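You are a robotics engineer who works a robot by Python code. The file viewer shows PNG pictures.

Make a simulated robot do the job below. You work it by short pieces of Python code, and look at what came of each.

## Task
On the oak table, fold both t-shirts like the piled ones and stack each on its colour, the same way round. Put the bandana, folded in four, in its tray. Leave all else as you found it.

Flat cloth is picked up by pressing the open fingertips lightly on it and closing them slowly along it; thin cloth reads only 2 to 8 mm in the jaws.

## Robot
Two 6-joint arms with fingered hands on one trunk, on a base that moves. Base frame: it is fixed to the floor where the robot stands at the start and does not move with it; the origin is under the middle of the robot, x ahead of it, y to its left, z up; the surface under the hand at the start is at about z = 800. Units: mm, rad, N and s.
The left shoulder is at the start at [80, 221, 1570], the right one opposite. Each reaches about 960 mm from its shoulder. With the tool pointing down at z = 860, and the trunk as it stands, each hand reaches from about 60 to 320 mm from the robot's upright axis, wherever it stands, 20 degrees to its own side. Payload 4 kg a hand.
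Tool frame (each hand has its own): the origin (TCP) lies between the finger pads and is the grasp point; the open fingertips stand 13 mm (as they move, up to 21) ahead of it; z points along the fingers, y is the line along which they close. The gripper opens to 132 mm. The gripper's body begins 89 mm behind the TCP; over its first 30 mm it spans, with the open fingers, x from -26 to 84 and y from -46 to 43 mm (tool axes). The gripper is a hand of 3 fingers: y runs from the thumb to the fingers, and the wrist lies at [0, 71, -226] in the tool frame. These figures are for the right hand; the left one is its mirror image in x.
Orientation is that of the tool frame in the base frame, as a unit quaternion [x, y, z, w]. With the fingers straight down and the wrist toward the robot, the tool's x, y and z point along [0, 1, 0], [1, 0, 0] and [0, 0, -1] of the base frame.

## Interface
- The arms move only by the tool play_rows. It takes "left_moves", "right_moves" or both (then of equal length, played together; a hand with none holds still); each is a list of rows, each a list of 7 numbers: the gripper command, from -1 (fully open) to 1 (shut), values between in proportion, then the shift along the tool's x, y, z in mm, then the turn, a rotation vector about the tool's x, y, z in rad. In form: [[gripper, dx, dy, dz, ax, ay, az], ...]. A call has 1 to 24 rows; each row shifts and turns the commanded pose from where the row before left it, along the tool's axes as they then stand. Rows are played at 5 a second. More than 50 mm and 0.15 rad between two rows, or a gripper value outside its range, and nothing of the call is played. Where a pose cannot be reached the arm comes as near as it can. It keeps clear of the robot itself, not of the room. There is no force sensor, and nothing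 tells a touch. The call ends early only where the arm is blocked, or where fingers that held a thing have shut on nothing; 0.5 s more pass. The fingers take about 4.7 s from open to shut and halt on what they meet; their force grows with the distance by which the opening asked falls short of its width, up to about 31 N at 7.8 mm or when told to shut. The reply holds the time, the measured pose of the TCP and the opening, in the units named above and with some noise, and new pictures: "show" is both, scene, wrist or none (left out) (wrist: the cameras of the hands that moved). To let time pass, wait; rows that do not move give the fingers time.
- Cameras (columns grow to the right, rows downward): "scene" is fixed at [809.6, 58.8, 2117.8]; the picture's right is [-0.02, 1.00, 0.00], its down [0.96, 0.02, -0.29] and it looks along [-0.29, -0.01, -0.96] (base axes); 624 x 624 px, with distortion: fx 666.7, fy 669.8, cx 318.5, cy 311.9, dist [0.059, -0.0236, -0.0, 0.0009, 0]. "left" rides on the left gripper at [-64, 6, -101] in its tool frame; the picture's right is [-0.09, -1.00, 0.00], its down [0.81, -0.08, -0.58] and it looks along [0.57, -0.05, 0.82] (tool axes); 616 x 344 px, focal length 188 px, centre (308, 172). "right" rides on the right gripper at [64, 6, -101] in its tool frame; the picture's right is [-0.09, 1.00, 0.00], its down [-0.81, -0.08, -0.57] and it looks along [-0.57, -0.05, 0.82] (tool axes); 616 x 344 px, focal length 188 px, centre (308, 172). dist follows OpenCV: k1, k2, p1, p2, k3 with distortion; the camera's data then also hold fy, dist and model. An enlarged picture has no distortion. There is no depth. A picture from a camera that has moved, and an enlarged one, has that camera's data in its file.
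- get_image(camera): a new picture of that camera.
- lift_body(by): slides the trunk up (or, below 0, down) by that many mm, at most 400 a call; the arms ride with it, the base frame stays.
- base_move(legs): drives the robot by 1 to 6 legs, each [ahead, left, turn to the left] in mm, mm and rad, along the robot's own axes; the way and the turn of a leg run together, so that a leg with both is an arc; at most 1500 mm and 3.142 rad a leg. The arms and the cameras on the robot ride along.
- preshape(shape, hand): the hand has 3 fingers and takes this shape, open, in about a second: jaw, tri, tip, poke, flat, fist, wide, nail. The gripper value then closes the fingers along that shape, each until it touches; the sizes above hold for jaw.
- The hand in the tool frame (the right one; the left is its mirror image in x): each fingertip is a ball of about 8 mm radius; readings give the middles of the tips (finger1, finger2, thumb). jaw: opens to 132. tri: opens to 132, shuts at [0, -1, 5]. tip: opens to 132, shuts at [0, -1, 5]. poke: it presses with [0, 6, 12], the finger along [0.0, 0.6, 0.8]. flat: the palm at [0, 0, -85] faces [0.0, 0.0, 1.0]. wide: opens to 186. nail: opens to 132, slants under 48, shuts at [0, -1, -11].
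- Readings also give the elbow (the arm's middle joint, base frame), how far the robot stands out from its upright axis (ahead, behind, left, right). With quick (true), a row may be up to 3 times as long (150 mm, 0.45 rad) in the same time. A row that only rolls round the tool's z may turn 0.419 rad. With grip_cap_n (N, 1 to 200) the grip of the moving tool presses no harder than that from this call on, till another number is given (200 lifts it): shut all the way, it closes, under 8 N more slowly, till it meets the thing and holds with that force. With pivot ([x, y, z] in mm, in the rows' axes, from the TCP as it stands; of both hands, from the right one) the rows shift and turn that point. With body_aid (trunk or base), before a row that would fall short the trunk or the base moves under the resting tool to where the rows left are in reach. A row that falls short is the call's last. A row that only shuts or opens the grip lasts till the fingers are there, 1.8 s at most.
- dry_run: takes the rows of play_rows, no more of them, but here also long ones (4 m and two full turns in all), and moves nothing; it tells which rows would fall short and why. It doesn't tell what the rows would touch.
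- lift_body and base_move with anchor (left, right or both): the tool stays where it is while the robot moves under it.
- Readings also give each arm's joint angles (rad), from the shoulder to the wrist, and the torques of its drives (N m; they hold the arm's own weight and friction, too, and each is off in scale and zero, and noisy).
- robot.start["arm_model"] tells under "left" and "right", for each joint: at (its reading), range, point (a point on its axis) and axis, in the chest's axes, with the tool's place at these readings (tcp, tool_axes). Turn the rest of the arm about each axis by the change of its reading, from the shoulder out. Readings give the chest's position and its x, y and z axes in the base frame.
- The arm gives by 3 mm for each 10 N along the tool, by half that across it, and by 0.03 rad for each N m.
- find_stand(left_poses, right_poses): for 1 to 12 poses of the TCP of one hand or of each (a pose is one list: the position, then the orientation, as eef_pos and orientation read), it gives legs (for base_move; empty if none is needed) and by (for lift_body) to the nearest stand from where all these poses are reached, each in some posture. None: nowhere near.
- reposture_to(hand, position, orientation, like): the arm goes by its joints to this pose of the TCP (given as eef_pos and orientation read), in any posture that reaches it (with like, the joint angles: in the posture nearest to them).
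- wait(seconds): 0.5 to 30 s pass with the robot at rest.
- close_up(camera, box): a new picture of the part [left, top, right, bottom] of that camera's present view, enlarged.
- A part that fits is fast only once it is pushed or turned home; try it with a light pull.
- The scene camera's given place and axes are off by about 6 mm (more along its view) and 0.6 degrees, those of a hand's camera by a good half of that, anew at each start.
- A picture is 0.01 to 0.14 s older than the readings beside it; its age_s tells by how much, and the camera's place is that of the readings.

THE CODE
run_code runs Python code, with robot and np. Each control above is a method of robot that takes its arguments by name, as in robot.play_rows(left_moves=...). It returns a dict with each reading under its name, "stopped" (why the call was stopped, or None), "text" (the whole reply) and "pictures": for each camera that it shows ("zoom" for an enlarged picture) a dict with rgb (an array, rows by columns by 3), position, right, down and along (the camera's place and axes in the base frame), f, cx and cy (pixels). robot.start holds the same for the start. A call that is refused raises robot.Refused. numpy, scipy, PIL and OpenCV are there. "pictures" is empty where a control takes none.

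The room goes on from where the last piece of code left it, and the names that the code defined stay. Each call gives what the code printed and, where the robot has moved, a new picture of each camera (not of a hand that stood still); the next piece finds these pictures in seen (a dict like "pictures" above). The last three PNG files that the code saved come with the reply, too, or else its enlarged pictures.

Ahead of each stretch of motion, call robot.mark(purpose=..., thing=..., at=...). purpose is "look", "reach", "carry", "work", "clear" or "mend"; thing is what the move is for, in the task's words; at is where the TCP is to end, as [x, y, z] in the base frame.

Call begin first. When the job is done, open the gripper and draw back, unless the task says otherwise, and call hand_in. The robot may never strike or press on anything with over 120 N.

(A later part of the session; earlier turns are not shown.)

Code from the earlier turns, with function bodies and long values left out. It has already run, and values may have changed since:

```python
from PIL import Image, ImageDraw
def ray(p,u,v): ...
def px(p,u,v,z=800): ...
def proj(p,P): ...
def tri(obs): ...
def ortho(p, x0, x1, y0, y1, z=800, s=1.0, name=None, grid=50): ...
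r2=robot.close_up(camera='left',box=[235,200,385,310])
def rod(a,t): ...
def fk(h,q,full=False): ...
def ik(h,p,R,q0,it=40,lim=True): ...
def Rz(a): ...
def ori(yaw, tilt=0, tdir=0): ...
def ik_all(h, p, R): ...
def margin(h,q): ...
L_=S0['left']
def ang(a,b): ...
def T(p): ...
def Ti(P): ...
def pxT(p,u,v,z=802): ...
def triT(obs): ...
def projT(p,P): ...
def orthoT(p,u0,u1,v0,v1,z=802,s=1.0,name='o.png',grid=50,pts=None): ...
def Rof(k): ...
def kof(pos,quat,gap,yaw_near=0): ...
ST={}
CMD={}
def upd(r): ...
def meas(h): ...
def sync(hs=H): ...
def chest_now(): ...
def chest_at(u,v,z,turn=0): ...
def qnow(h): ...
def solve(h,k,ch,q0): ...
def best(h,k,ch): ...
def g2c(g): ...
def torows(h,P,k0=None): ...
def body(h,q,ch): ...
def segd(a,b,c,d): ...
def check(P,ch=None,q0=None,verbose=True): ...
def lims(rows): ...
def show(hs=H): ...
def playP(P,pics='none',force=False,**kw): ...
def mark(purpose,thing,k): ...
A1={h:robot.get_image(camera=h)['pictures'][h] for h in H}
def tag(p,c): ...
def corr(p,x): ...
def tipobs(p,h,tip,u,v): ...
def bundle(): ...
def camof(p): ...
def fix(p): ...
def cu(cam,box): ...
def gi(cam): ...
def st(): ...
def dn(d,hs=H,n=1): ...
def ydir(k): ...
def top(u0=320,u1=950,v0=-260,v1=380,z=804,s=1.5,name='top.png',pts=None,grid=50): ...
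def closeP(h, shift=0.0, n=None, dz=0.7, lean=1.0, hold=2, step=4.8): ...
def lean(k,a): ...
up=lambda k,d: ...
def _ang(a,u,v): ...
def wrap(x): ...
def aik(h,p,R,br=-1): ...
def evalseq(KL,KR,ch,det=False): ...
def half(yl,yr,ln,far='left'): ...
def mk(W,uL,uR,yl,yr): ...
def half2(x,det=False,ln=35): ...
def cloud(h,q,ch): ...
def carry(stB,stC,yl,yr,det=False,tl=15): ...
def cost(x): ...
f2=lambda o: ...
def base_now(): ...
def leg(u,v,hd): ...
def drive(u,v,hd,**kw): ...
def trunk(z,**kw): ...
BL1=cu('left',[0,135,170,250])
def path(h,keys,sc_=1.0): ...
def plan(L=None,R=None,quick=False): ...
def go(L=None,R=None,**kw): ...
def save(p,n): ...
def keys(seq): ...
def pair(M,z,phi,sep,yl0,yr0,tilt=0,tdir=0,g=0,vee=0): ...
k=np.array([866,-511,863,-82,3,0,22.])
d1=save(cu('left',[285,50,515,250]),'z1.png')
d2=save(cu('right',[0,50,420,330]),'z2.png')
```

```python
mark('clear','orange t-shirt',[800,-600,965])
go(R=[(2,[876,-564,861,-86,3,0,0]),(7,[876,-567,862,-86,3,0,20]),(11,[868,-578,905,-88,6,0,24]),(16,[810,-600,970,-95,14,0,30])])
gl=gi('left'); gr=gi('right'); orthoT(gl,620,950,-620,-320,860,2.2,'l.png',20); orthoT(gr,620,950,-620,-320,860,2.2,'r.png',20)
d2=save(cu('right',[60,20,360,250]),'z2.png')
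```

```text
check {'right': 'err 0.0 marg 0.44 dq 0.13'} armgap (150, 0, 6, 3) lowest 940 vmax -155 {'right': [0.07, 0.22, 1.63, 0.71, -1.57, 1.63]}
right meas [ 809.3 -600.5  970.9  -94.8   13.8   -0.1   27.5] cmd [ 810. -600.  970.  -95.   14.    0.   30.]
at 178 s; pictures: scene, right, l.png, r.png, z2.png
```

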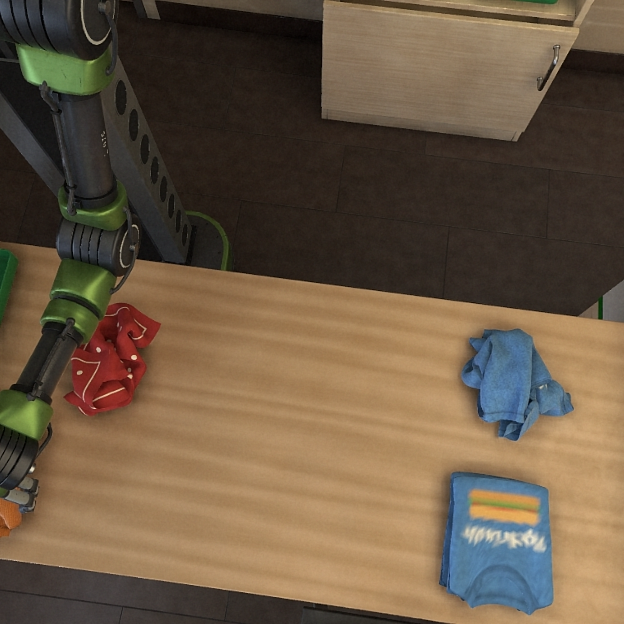

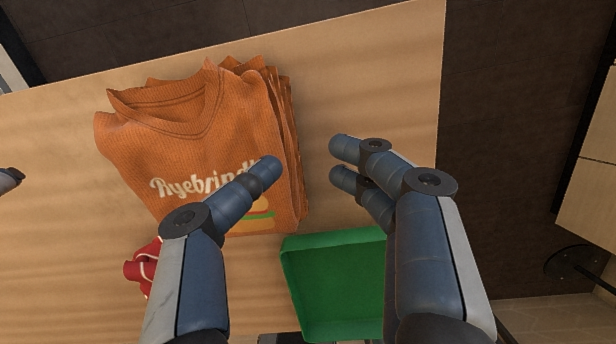

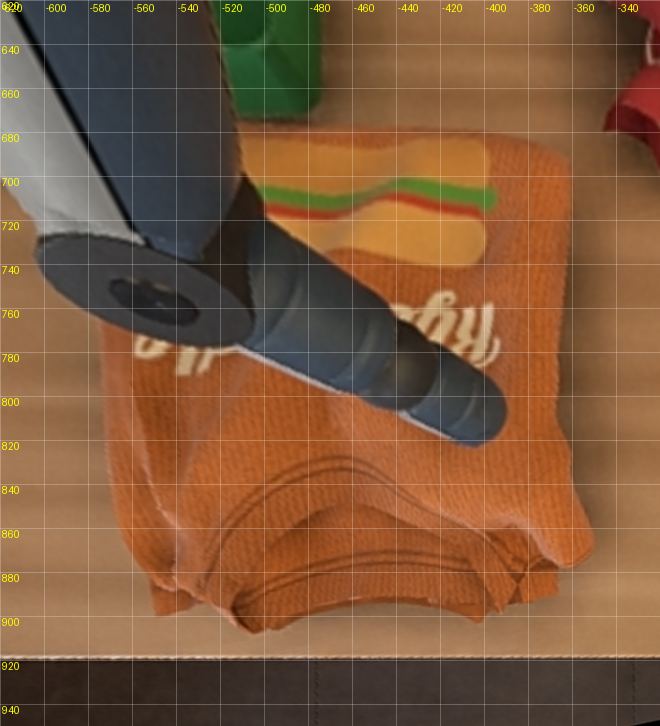

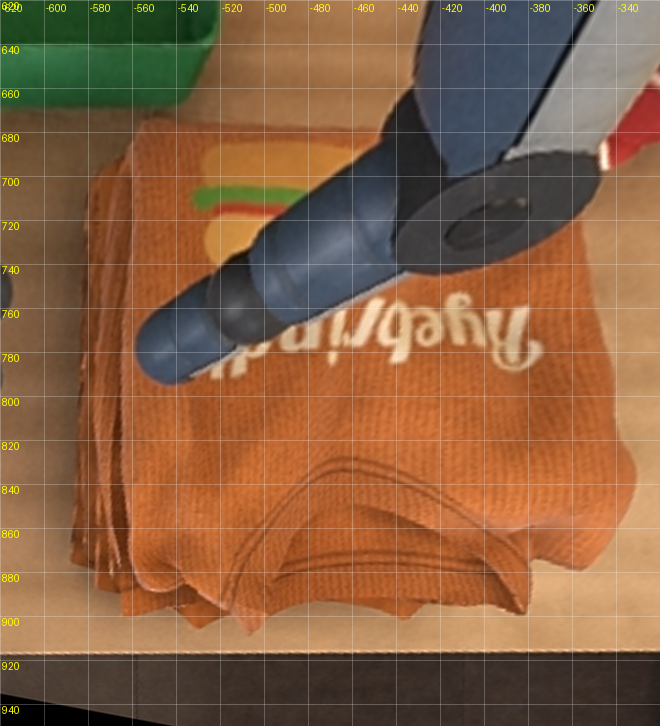

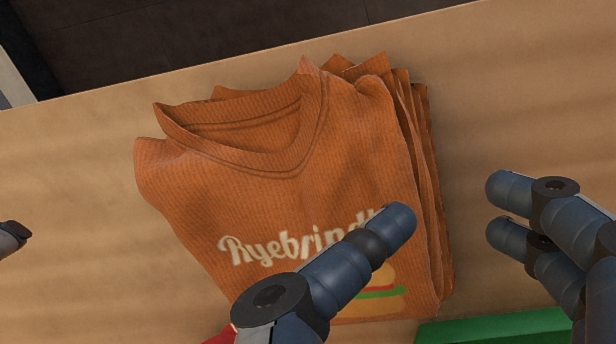

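```python
BS=save(cu('scene',[455,320,580,445]),'z1.png'); save(BL1,'z2.png'); orthoT(BS,380,680,380,660,840,3,'o.png',20)
```

```text
at 178 s; pictures: z1.png, z2.png, o.png
```

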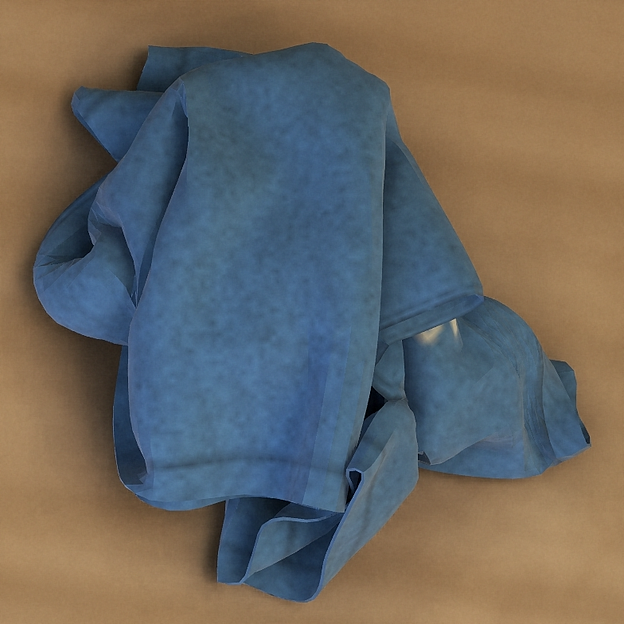

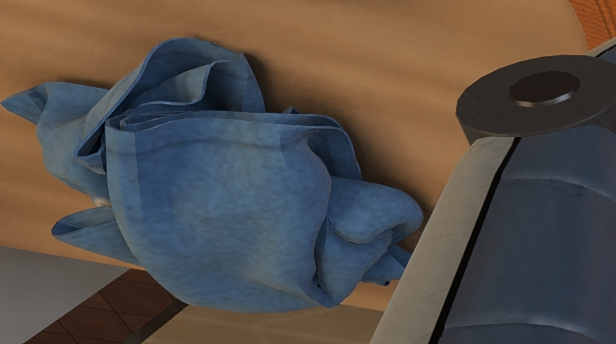

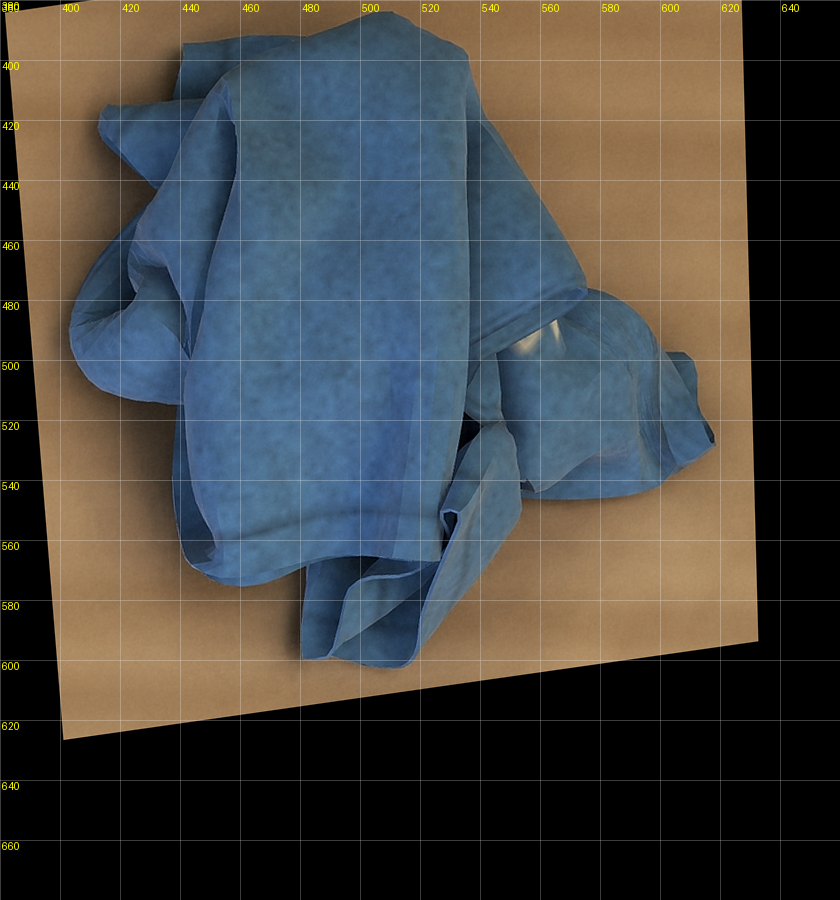

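```python
B0=tag(r2['pictures']['zoom'],'left')
for nm,o in dict(A=[(BS,345,512),(BL1,106,120),(B0,162,222)],Bloop=[(BS,352,472),(BL1,80,143)],hemtip=[(BS,219,581),(BL1,242,53),(B0,136,117)],sleeve=[(BS,483,296),(BL1,52,232),(B0,295,309)],collar=[(BS,590,444),(BL1,2,103)],inner=[(BS,275,519),(BL1,137,103)],Bs=[(BS,405,400),(BL1,103,176)]).items(): print(nm,triT(o))
La=A1['left']
print('table left edge',pxT(La,230,307,802),pxT(La,380,311,802),pxT(L_,230,293,802),pxT(L_,347,304,802))
I=Image.fromarray(La['rgb'][270:344,150:450]).resize((1200,296),Image.LANCZOS); I.save('a.png')
I=Image.fromarray(L_['rgb'][250:344,150:450]).resize((1200,376),Image.LANCZOS); I.save('b.png'); save(B0,'c.png')
```

```text
A (array([569.8, 522.7, 852.7]), [2.5, 4.1, 4.4])
Bloop (array([558.7, 523.7, 865.9]), [9.9, 9.3])
hemtip (array([596. , 489.9, 807.9]), [4.6, 1.7, 1.8])
sleeve (array([484.6, 564.3, 873.1]), [0.8, 0.9, 1.3])
collar (array([523.9, 624.8, 821.9]), [0.2, 0.2])
inner (array([579.5, 502.4, 850.4]), [17.5, 16.0])
Bs (array([523.5, 541.5, 856.7]), [3.6, 3.2])
table left edge [894.4 764.9 802. ] [449.4 762.2 802. ] [651.6 751.1 802. ] [327.2 756.1 802. ]
at 178 s; pictures: a.png, b.png, c.png
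```

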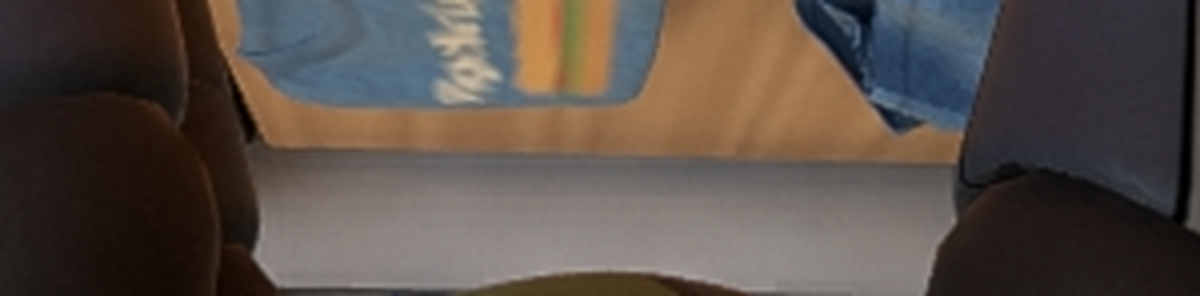

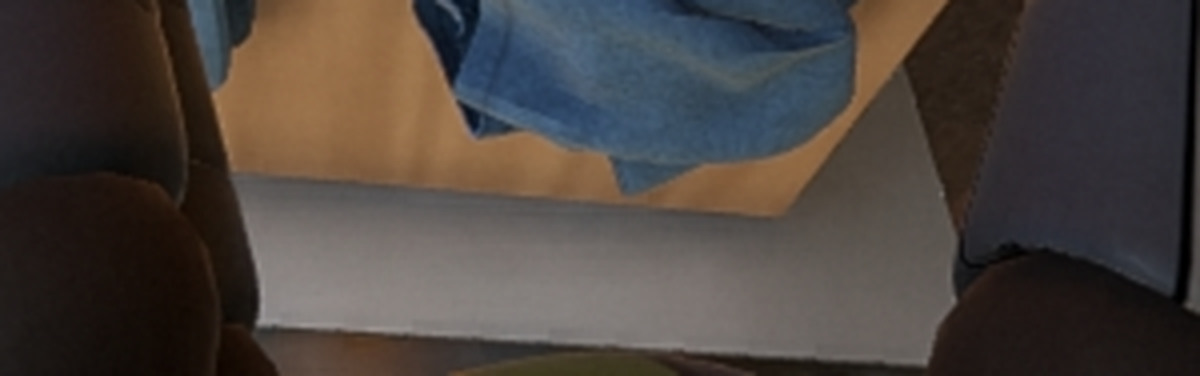

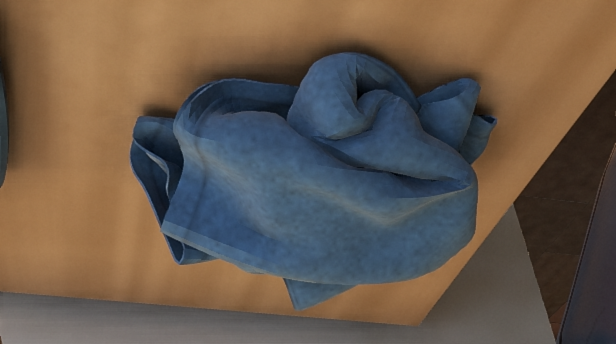

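```python
mark('reach','blue t-shirt',[620,530,945])
drive(165,300,0)
go(L=[(10,[625,530,945,92,0,0,44])],R=[(10,[640,290,950,-120,5,0,30])])
C1=save(cu('left',[190,60,450,280]),'z1.png'); gr=gi('right')
print(projT(gr,[[570,523,853]]))
```

```text
base [174.5 322.9  -0.7] None
left meas [794.7 393.3 964.9  93.5  13.9  -0.6  42.8] cmd [794.7 393.3 964.9  93.5  13.9  -0.6  44. ]
right meas [763.8 133.9 970.8 -97.2  13.7  -0.8  27.5] cmd [763.8 133.9 970.8 -97.2  13.7  -0.8  30. ]
check {'left': 'err 0.0 marg 0.15 dq 0.05', 'right': 'err 0.0 marg 0.46 dq 0.09'} armgap (148, 9, 3, 3) lowest 1024 vmax 663 {'left': [0.16, -0.0, 1.85, 0.73, -1.86, 1.67], 'right': [-0.36, -0.04, 1.9, 0.42, -1.24, 2.41]}
left meas [624.7 531.  944.5  92.1   0.   -0.3  42.8] cmd [625. 530. 945.  92.   0.   0.  44.]
right meas [ 639.5  291.4  950.1 -119.9    4.9   -0.1   27.5] cmd [ 640.  290.  950. -120.    5.   -0.   30.]
[[218.5 236.9]]
at 185 s; pictures: scene, right, left, z1.png
```

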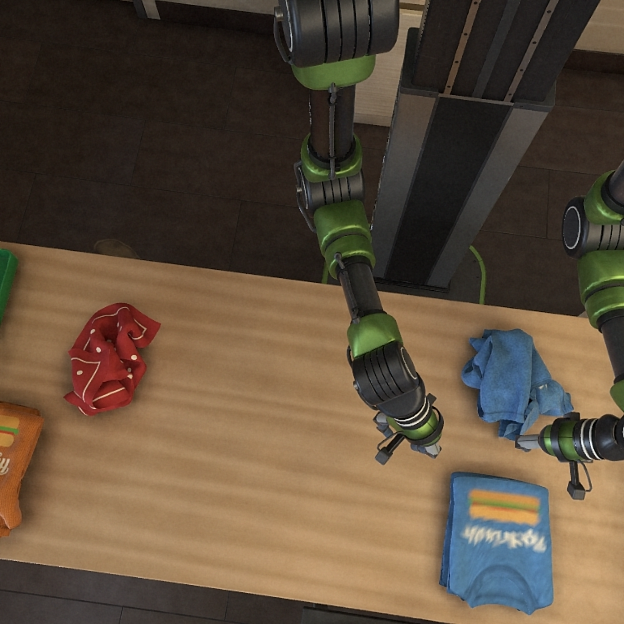

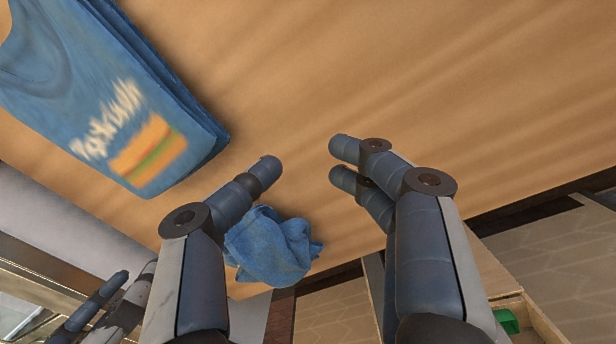

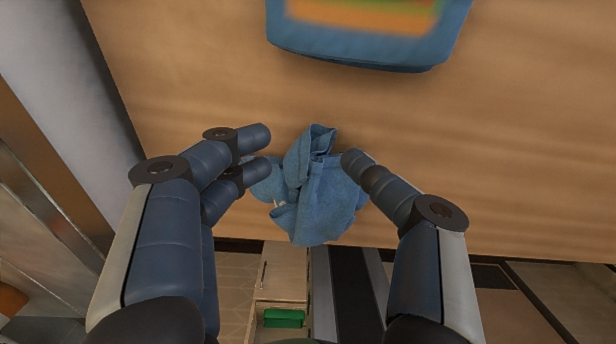

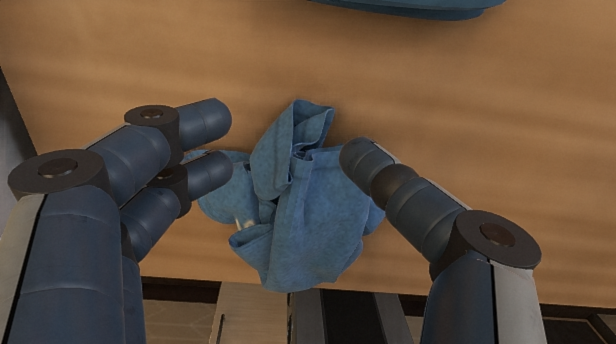

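```python
C2=save(cu('left',[260,120,362,177]),'z1.png'); C3=save(cu('left',[250,150,370,217]),'z2.png'); C4=save(cu('scene',[485,385,555,445]),'z3.png')
```

```text
at 185 s; pictures: z1.png, z2.png, z3.png
```

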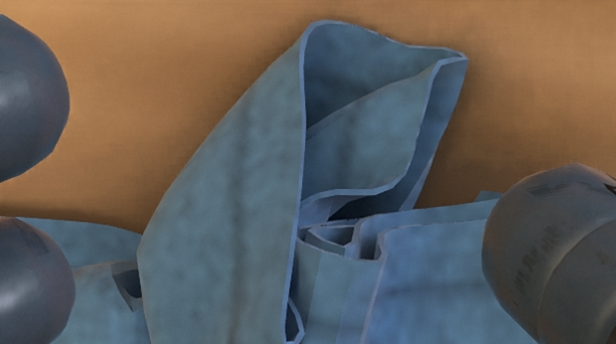

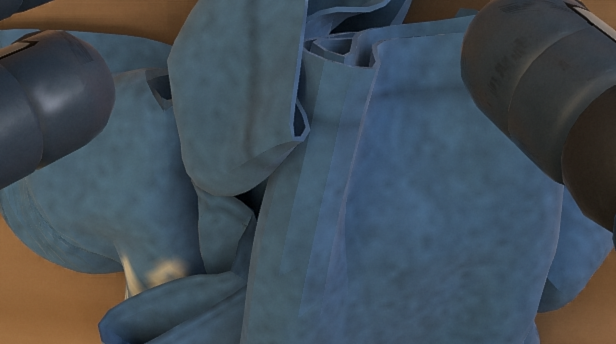

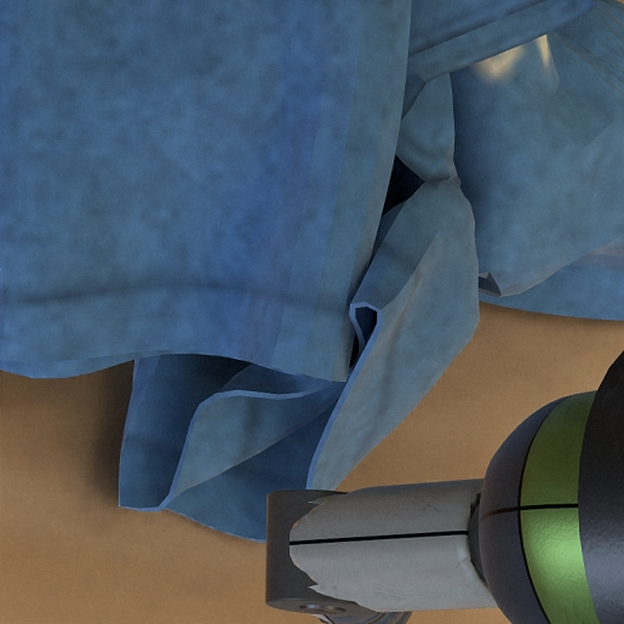

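```python
def big(p,box,s,name,gain=1.3):
    a=p['rgb'][box[1]:box[3],box[0]:box[2]].astype(float)*gain
    Image.fromarray(np.clip(a,0,255).astype(np.uint8)).resize(((box[2]-box[0])*s,(box[3]-box[1])*s),Image.BICUBIC).save(name)
big(C2,[260,150,520,344],4,'z1.png'); big(BL1,[60,30,380,200],3,'z2.png',1.6); C5=save(cu('right',[215,195,330,295]),'z3.png')
```

```text
at 185 s; pictures: z1.png, z2.png, z3.png
```

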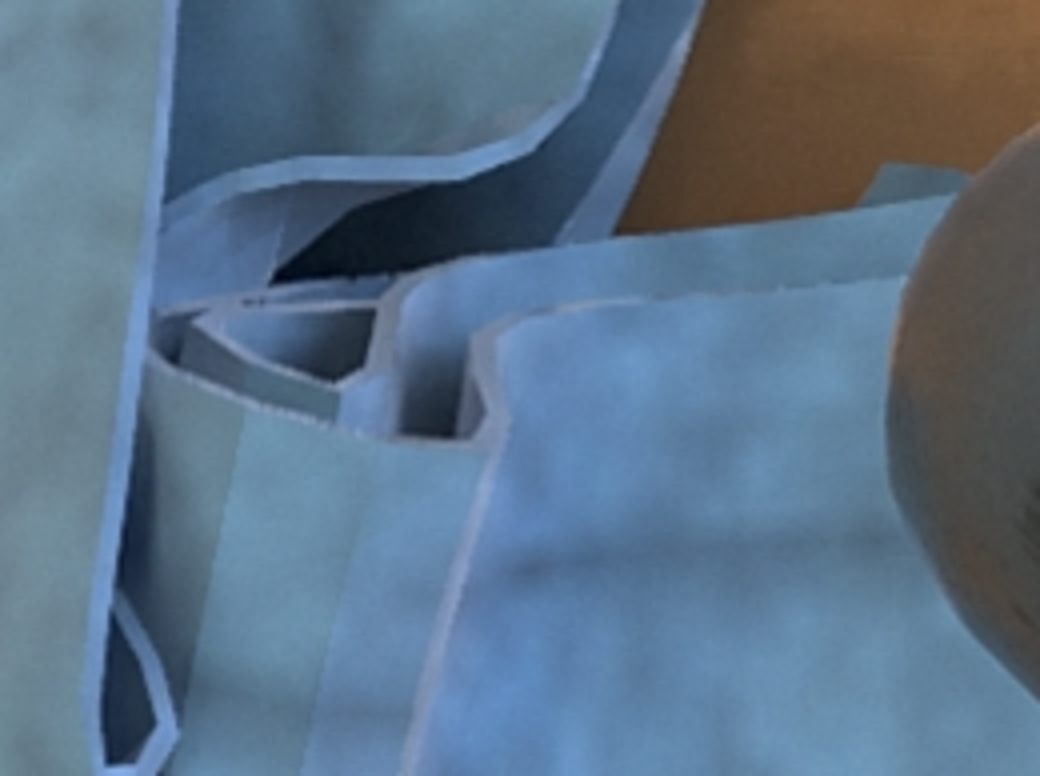

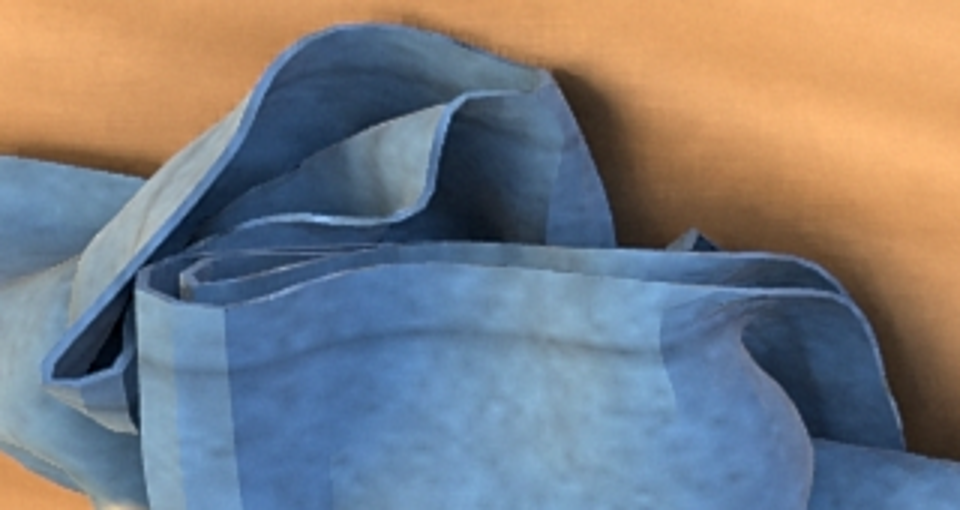

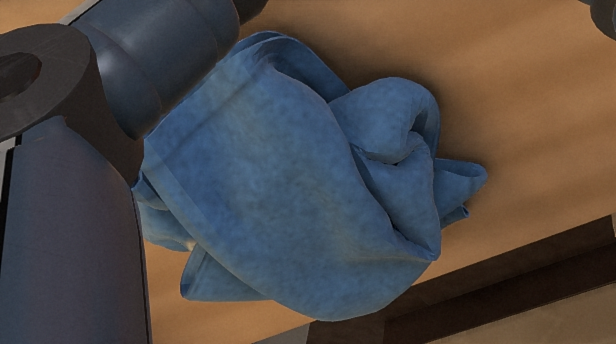

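```python
C6=save(cu('left',[255,185,335,245]),'z1.png'); C7=save(cu('scene',[515,350,580,420]),'z2.png')
for nm,o in dict(e=[(BS,483,296),(BL1,52,232),(B0,295,309),(C5,183,296)],g=[(BS,219,581),(BL1,242,53),(B0,136,117),(C2,467,57)],g2=[(C4,163,508),(C2,440,63)],g3=[(C4,203,400),(C2,403,183)],g4=[(C4,358,308),(C3,305,132)],gtop=[(BS,310,600),(C2,320,20)]).items(): print(nm,triT(o))
```

```text
e (array([484.2, 563.9, 872.7]), [2.2, 2.1, 1.7, 3.9])
g (array([596. , 488.1, 809.8]), [4.4, 4.0, 2.0, 9.9])
g2 (array([596.3, 494.6, 821.4]), [2.5, 2.6])
g3 (array([573.7, 499. , 832.5]), [0.2, 0.2])
g4 (array([556.5, 519.8, 868. ]), [1.9, 1.7])
gtop (array([599.6, 521.1, 817.3]), [4.8, 9.0])
at 185 s; pictures: z1.png, z2.png
```

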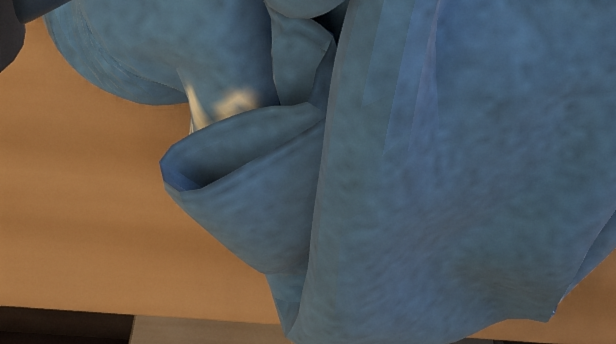

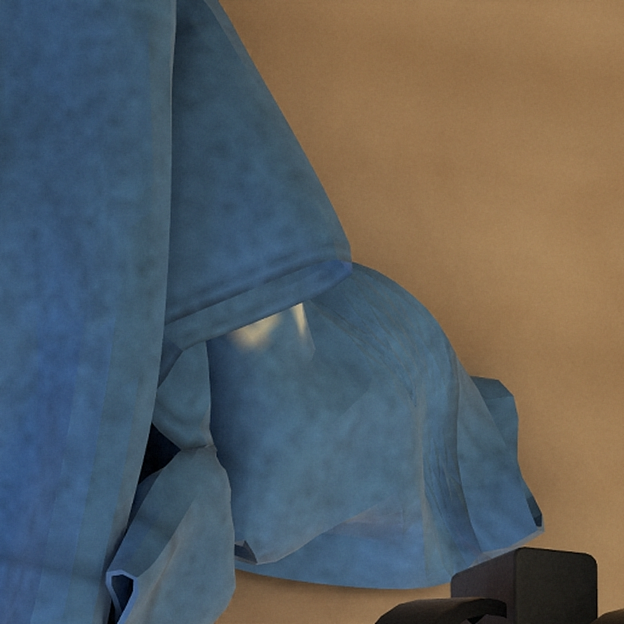

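```python
for cz in (1487,1580):
    ch=chest_at(174,323,cz,0)
    for k in ([592,490,816,-92,0,0,0],[620,440,1000,-100,20,0,0],[680,340,1200,-100,50,0,0],[730,260,1300,-100,65,0,0],[740,230,1390,-100,80,0,0],[700,230,1390,-100,80,0,0],[700,230,1390,-130,70,0,0],[700,230,1390,-100,70,30,0]):
        c,Rc=ch; q=aik('right',Rc.T@(T(k)-c),Rc.T@Rof(k)); print(cz,k,None if q is None else (np.round(q,2).tolist(),round(margin('right',q),2)))
```

```text
1487 [592, 490, 816, -92, 0, 0, 0] ([-0.76, 0.25, 1.16, 0.58, -0.96, 2.14], np.float64(0.87))
1487 [620, 440, 1000, -100, 20, 0, 0] ([-0.77, 0.04, 1.91, 0.22, -1.16, 2.39], np.float64(0.61))
1487 [680, 340, 1200, -100, 50, 0, 0] ([-0.61, -0.01, 2.4, 0.15, -1.25, 2.06], np.float64(0.17))
1487 [730, 260, 1300, -100, 65, 0, 0] ([-0.32, 0.07, 2.5, 0.39, -1.27, 1.77], np.float64(0.06))
1487 [740, 230, 1390, -100, 80, 0, 0] ([-0.22, 0.14, 2.57, 0.5, -1.21, 1.62], np.float64(-0.01))
1487 [700, 230, 1390, -100, 80, 0, 0] ([-0.26, 0.07, 2.68, 0.45, -1.24, 1.65], np.float64(-0.12))
1487 [700, 230, 1390, -130, 70, 0, 0] ([-0.33, 0.1, 2.69, 0.21, -1.09, 2.26], np.float64(-0.12))
1487 [700, 230, 1390, -100, 70, 30, 0] ([0.06, 0.09, 2.59, 1.15, -1.2, 1.75], np.float64(-0.02))
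1580 [592, 490, 816, -92, 0, 0, 0] ([-0.76, 0.44, 0.57, 0.84, -0.65, 1.77], np.float64(0.54))
1580 [620, 440, 1000, -100, 20, 0, 0] ([-0.77, 0.01, 1.68, 0.25, -0.9, 2.32], np.float64(0.69))
1580 [680, 340, 1200, -100, 50, 0, 0] ([-0.61, -0.16, 2.23, 0.18, -0.94, 2.0], np.float64(0.34))
1580 [730, 260, 1300, -100, 65, 0, 0] ([-0.33, -0.14, 2.37, 0.46, -0.96, 1.62], np.float64(0.2))
1580 [740, 230, 1390, -100, 80, 0, 0] ([-0.22, -0.11, 2.46, 0.6, -0.9, 1.4], np.float64(0.11))
1580 [700, 230, 1390, -100, 80, 0, 0] ([-0.26, -0.22, 2.56, 0.56, -0.88, 1.42], np.float64(0.01))
1580 [700, 230, 1390, -130, 70, 0, 0] ([-0.33, -0.19, 2.57, 0.29, -0.69, 2.13], np.float64(-0.0))
1580 [700, 230, 1390, -100, 70, 30, 0] ([0.06, -0.15, 2.46, 1.32, -1.07, 1.37], np.float64(0.1))
at 185 s; pictures: none, as the robot has not moved
```

```python
mark('reach','blue t-shirt',[592,490,816])
k=lean([593,489,816,-92,0,0,22],1)
go(L=[(6,[720,590,975,125,8,0,40]),(14,[760,605,990,150,15,0,40])],R=[(5,[620,380,935,-108,3,0,26]),(11,[596,486,885,-92,0,0,22]),(14,up(k,32))])
d2=save(cu('right',[220,100,400,220]),'z1.png'); gr=gi('right'); orthoT(gr,540,640,440,550,815,6,'r.png',10)
```

```text
check {'left': 'err 0.0 marg 0.22 dq 0.07', 'right': 'err 0.0 marg 0.59 dq 0.07'} armgap (101, 8, 3, 3) lowest 927 vmax 710 {'left': [0.24, 0.08, 1.82, 0.56, -1.14, 2.31], 'right': [-0.75, 0.25, 1.26, 0.54, -1.06, 2.19]}
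left meas [759.6 605.1 989.1 150.   14.9  -0.3  39.8] cmd [760. 605. 990. 150.  15.   0.  40.]
right meas [593.4 489.5 847.4 -92.1   0.   -0.9  21.8] cmd [593. 489. 848. -92.  -0.  -1.  22.]
at 190 s; pictures: scene, right, left, z1.png, r.png
```

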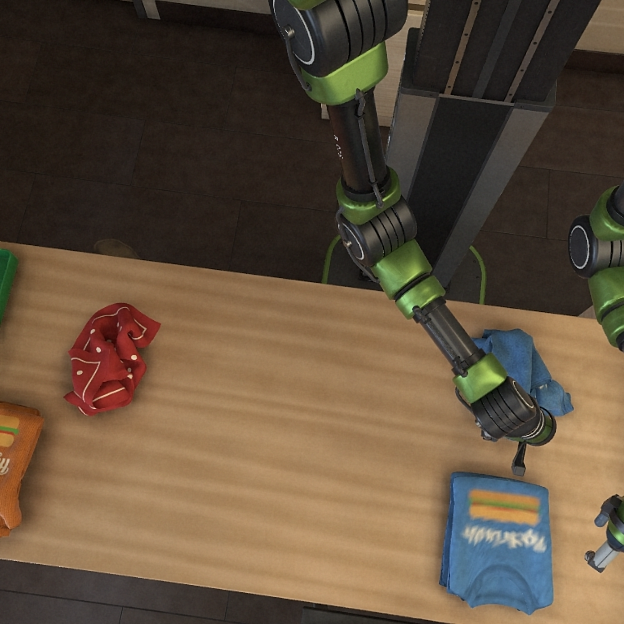

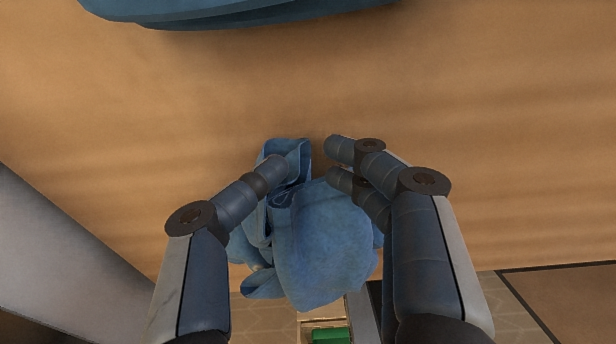

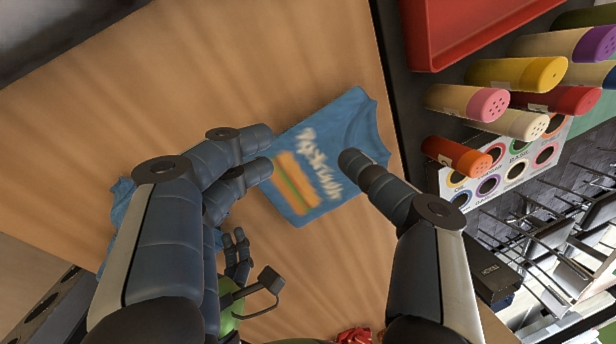

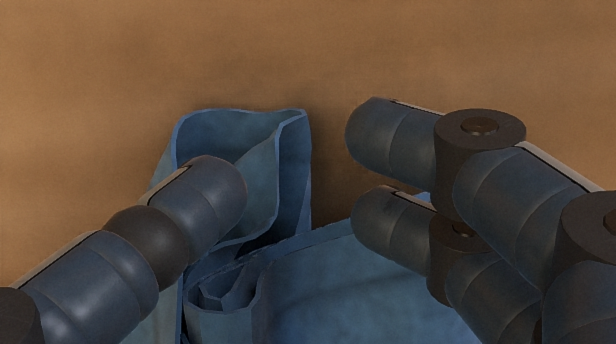

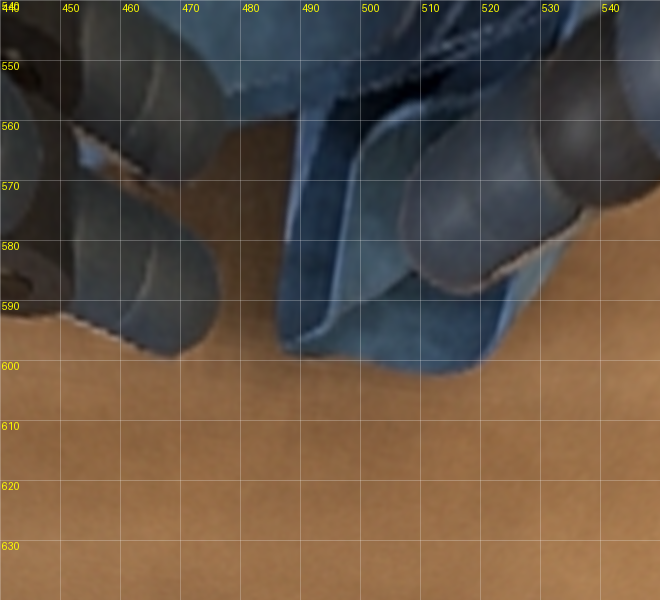

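```python
k=lean([590,489,815.5,-92,0,0,22],1)
go(R=[(3,up(k,8)),(5,k)])
playP({'right':closeP('right',-2,n=5,dz=-0.5,lean=0,hold=3)}); print(ST['right_finger_gap'])
d2=save(cu('right',[220,100,400,220]),'z1.png')
mark('work','blue t-shirt',[640,440,1290])
go(R=[(6,[598,480,890,-94,4,0,0])]); print(ST['right_finger_gap'])
d2=save(cu('right',[180,90,440,290]),'z2.png')
```

```text
check {'right': 'err 0.1 marg 0.83 dq 0.04'} armgap (117, 0, 1, 2) lowest 894 vmax 704 {'right': [-0.76, 0.27, 1.14, 0.58, -0.97, 2.13]}
right meas [590.8 490.  815.8 -92.1   0.   -0.9  21.8] cmd [590.  489.  815.5 -92.   -0.   -1.   22. ]
check {'right': 'err 0.0 marg 0.88 dq 0.02'} armgap (126, 7, 5, 4) lowest 894 vmax 704 {'right': [-0.76, 0.27, 1.13, 0.58, -0.97, 2.13]}
right meas [590.8 491.7 814.  -92.1  -0.1  -1.    5.8] cmd [590.1 491.  815.  -92.   -0.   -1.    0. ]
5.8
check {'right': 'err 0.0 marg 0.74 dq 0.06'} armgap (108, 5, 1, 2) lowest 906 vmax 704 {'right': [-0.75, 0.18, 1.46, 0.47, -1.11, 2.26]}
right meas [598.3 480.5 888.9 -94.    4.2  -0.1   5.8] cmd [598. 480. 890. -94.   4.   0.   0.]
5.8
at 196 s; pictures: scene, right, z1.png, z2.png
```

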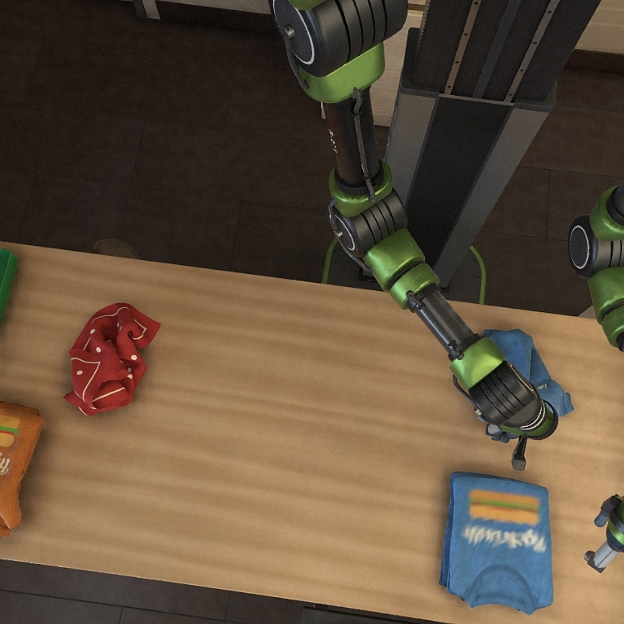

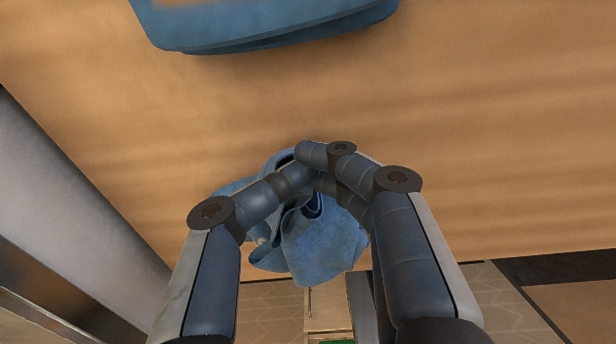

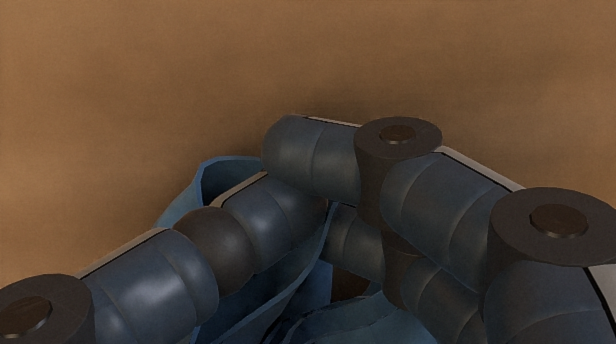

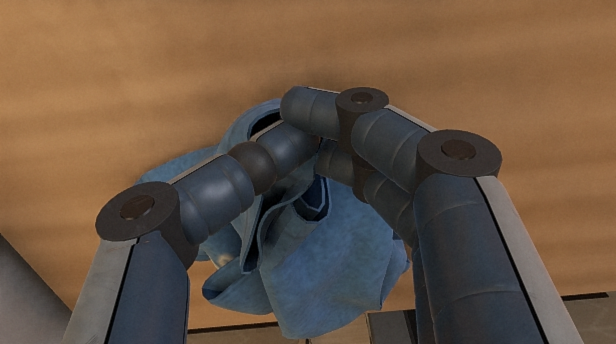

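```python
RK=[(5,[590,465,1020,-96,16,6,0]),(11,[595,445,1170,-98,36,18,0]),(17,[610,430,1300,-100,54,26,0])]
P=plan(R=RK); ok,q,d=check(P)
if ok and d>20:
    playP(P); print(ST['right_finger_gap']); trunk(1580); print(ST['right_finger_gap'])
```

```text
check {'right': 'err 0.0 marg 0.03 dq 0.11'} armgap (73, 4, 1, 3) lowest 995 vmax 704 {'right': [-0.75, 0.01, 2.54, 0.3, -1.06, 2.2]}
check {'right': 'err 0.0 marg 0.03 dq 0.11'} armgap (73, 4, 1, 3) lowest 995 vmax 704 {'right': [-0.75, 0.01, 2.54, 0.3, -1.06, 2.2]}
right meas [ 609.6  430.4 1300.2 -100.    54.2   26.     4.4] cmd [ 610.  430. 1300. -100.   54.   26.    0.]
4.4
chest [209.0, 305.8, 1579.7] None
4.4
at 202 s; pictures: scene, right, left
```

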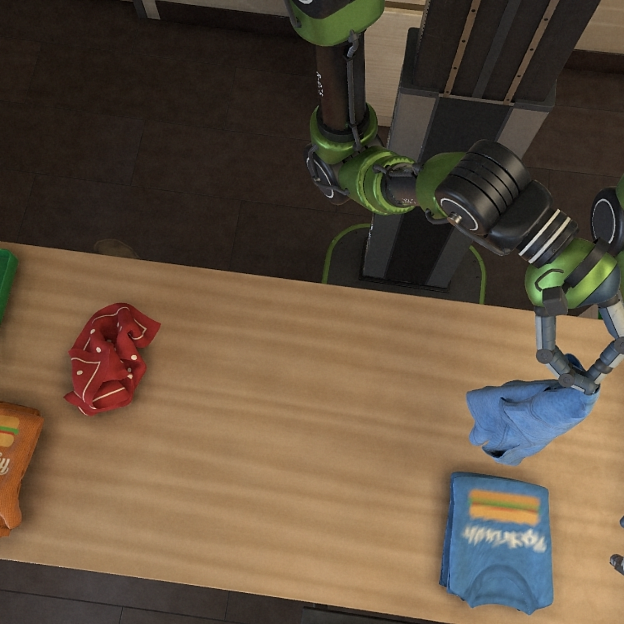

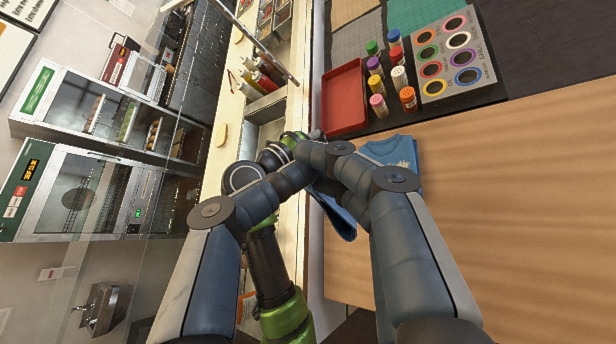

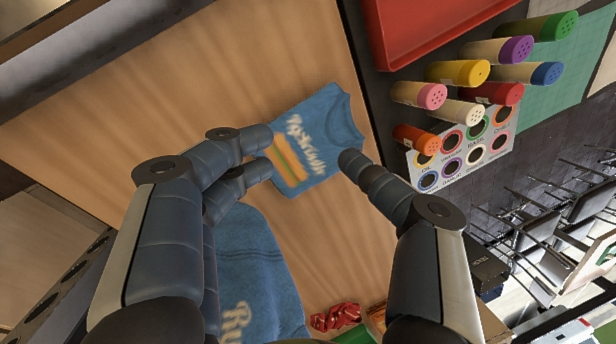

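```python
HS0=cu('scene',[450,340,620,480]); HL0=cu('left',[180,180,350,344])
mark('carry','blue t-shirt',[585,120,1392])
drive(150,20,0); print(ST['right_finger_gap'])
HS1=save(cu('scene',[260,300,440,470]),'z1.png'); save(HS0,'z2.png'); save(HL0,'z3.png')
```

```text
base [145.8  21.4  -0.7] None
left meas [ 733.9  306.5 1081.   150.    14.8   -0.4   39.8] cmd [ 733.9  306.5 1081.   150.    14.8   -0.4   40. ]
right meas [ 584.5  132.7 1391.7  -99.9   54.3   25.9    4.4] cmd [ 584.5  132.7 1391.7  -99.9   54.3   25.9    0. ]
4.4
at 206 s; pictures: scene, right, left, z1.png, z2.png, z3.png
```

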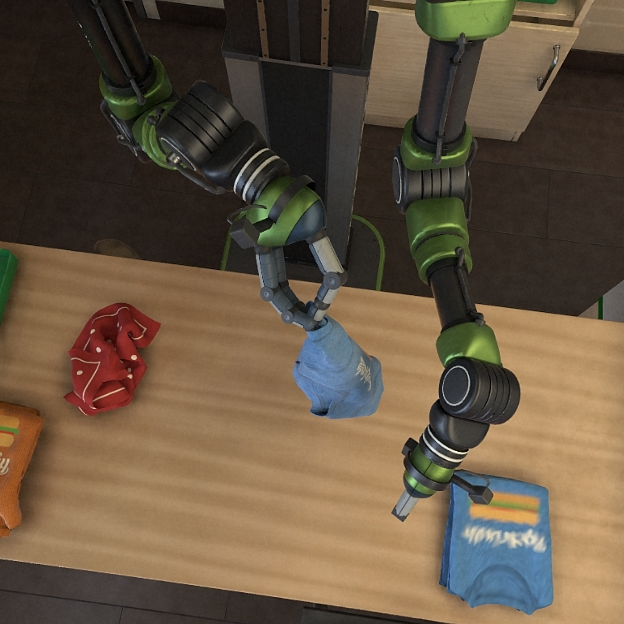

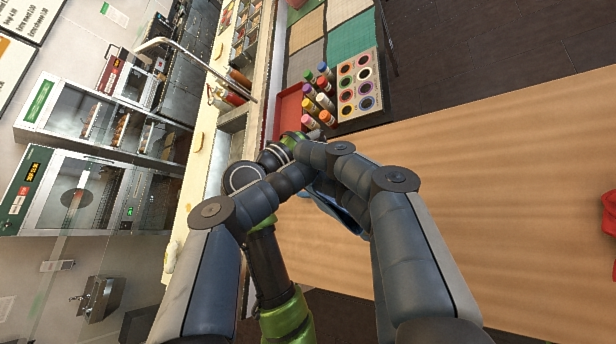

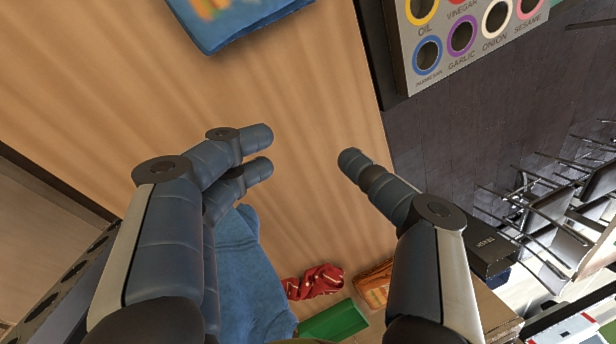

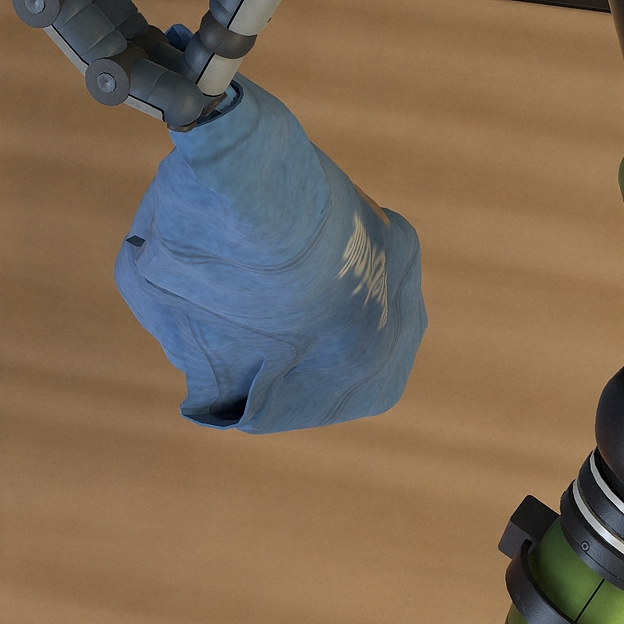

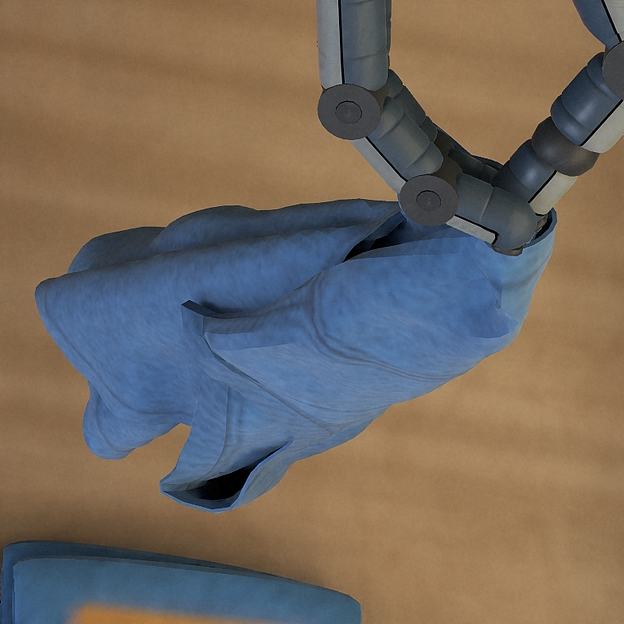

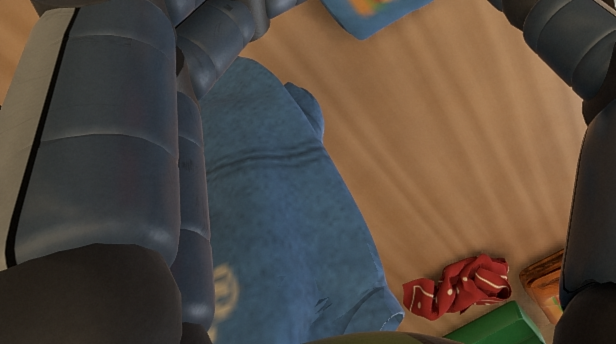

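```python
def turned(k,a):
    k=np.array(k,float); k[3]+=a; k[4:6]=(Rz(a)@np.r_[k[4:6],0])[:2]; return k
def q_(h,k,ch=None):
    c,Rc=ch or chest_now(); q=aik(h,Rc.T@(T(k)-c),Rc.T@Rof(k)); return None if q is None else (np.round(q,2).tolist(),round(float(margin(h,q)),2))
for a in (30,45,60,75):
    for pos in ((600,100),(600,20)):
        k=turned(CMD['right'],a); k[:2]=pos; print(a,pos,q_('right',k))
for k in ([640,330,960,160,0,-50,60],[660,300,930,150,-15,-55,60],[620,300,900,165,0,-65,60],[620,220,880,165,0,-60,30]): print(k,q_('left',k))
print(pxT(HS1,232,430,1150),pxT(HS1,232,430,1100),pxT(HS1,400,408,900),pxT(HS1,427,320,900),pxT(HS1,135,240,1150))
```

```text
30 (600, 100) ([-0.27, 0.13, 2.39, 1.29, -1.44, 1.76], 0.18)
30 (600, 20) ([-0.01, 0.1, 2.42, 1.5, -1.59, 1.74], 0.15)
45 (600, 100) ([-0.2, 0.24, 2.22, 1.56, -1.63, 1.68], 0.34)
45 (600, 20) ([0.02, 0.23, 2.24, 1.73, -1.77, 1.69], 0.24)
60 (600, 100) ([-0.18, 0.36, 2.03, 1.76, -1.82, 1.62], 0.19)
60 (600, 20) ([0.01, 0.35, 2.05, 1.91, -1.94, 1.66], 0.07)
75 (600, 100) ([-0.2, 0.48, 1.83, 1.92, -2.01, 1.58], -0.0)
75 (600, 20) ([-0.03, 0.46, 1.86, 2.07, -2.11, 1.65], -0.11)
[640, 330, 960, 160, 0, -50, 60] ([0.67, 0.24, 1.04, 1.26, -1.44, 2.16], 0.56)
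[660, 300, 930, 150, -15, -55, 60] None
[620, 300, 900, 165, 0, -65, 60] None
[620, 220, 880, 165, 0, -60, 30] ([0.51, 0.26, 0.61, 1.51, -1.26, 1.94], 0.57)
[ 657.4  156.6 1150. ] [ 650.3  156.8 1100. ] [598.1 243.  900. ] [549.9 251.8 900. ] [ 583.8  105.1 1150. ]
at 206 s; pictures: none, as the robot has not moved
```

```python
mark('reach','blue t-shirt',[630,350,970])
k=turned(CMD['right'],48); k[:3]=[600,90,1410]
go(L=[(14,[635,360,975,160,0,-48,60])],R=[(14,k)]); print(ST['right_finger_gap'])
HS2=save(cu('scene',[240,300,420,480]),'z1.png'); HL2=save(cu('left',[160,110,460,344]),'z2.png')
```

```text
check {'left': 'err 0.0 marg 0.51 dq 0.09', 'right': 'err 0.0 marg 0.02 dq 0.14'} armgap (179, 0, 2, 6) lowest 975 vmax 606 {'left': [0.72, 0.25, 1.09, 1.22, -1.5, 2.19], 'right': [-0.16, 0.3, 2.21, 1.63, -1.68, 1.72]}
left meas [634.8 357.  976.4 159.7  -0.  -48.1  59.2] cmd [635. 360. 975. 160.  -0. -48.  60.]
right meas [ 599.2   86.3 1410.4  -52.    17.1   58.     4.4] cmd [ 600.    90.  1410.   -51.9   17.    57.7    0. ]
4.4
at 210 s; pictures: scene, right, left, z1.png, z2.png
```

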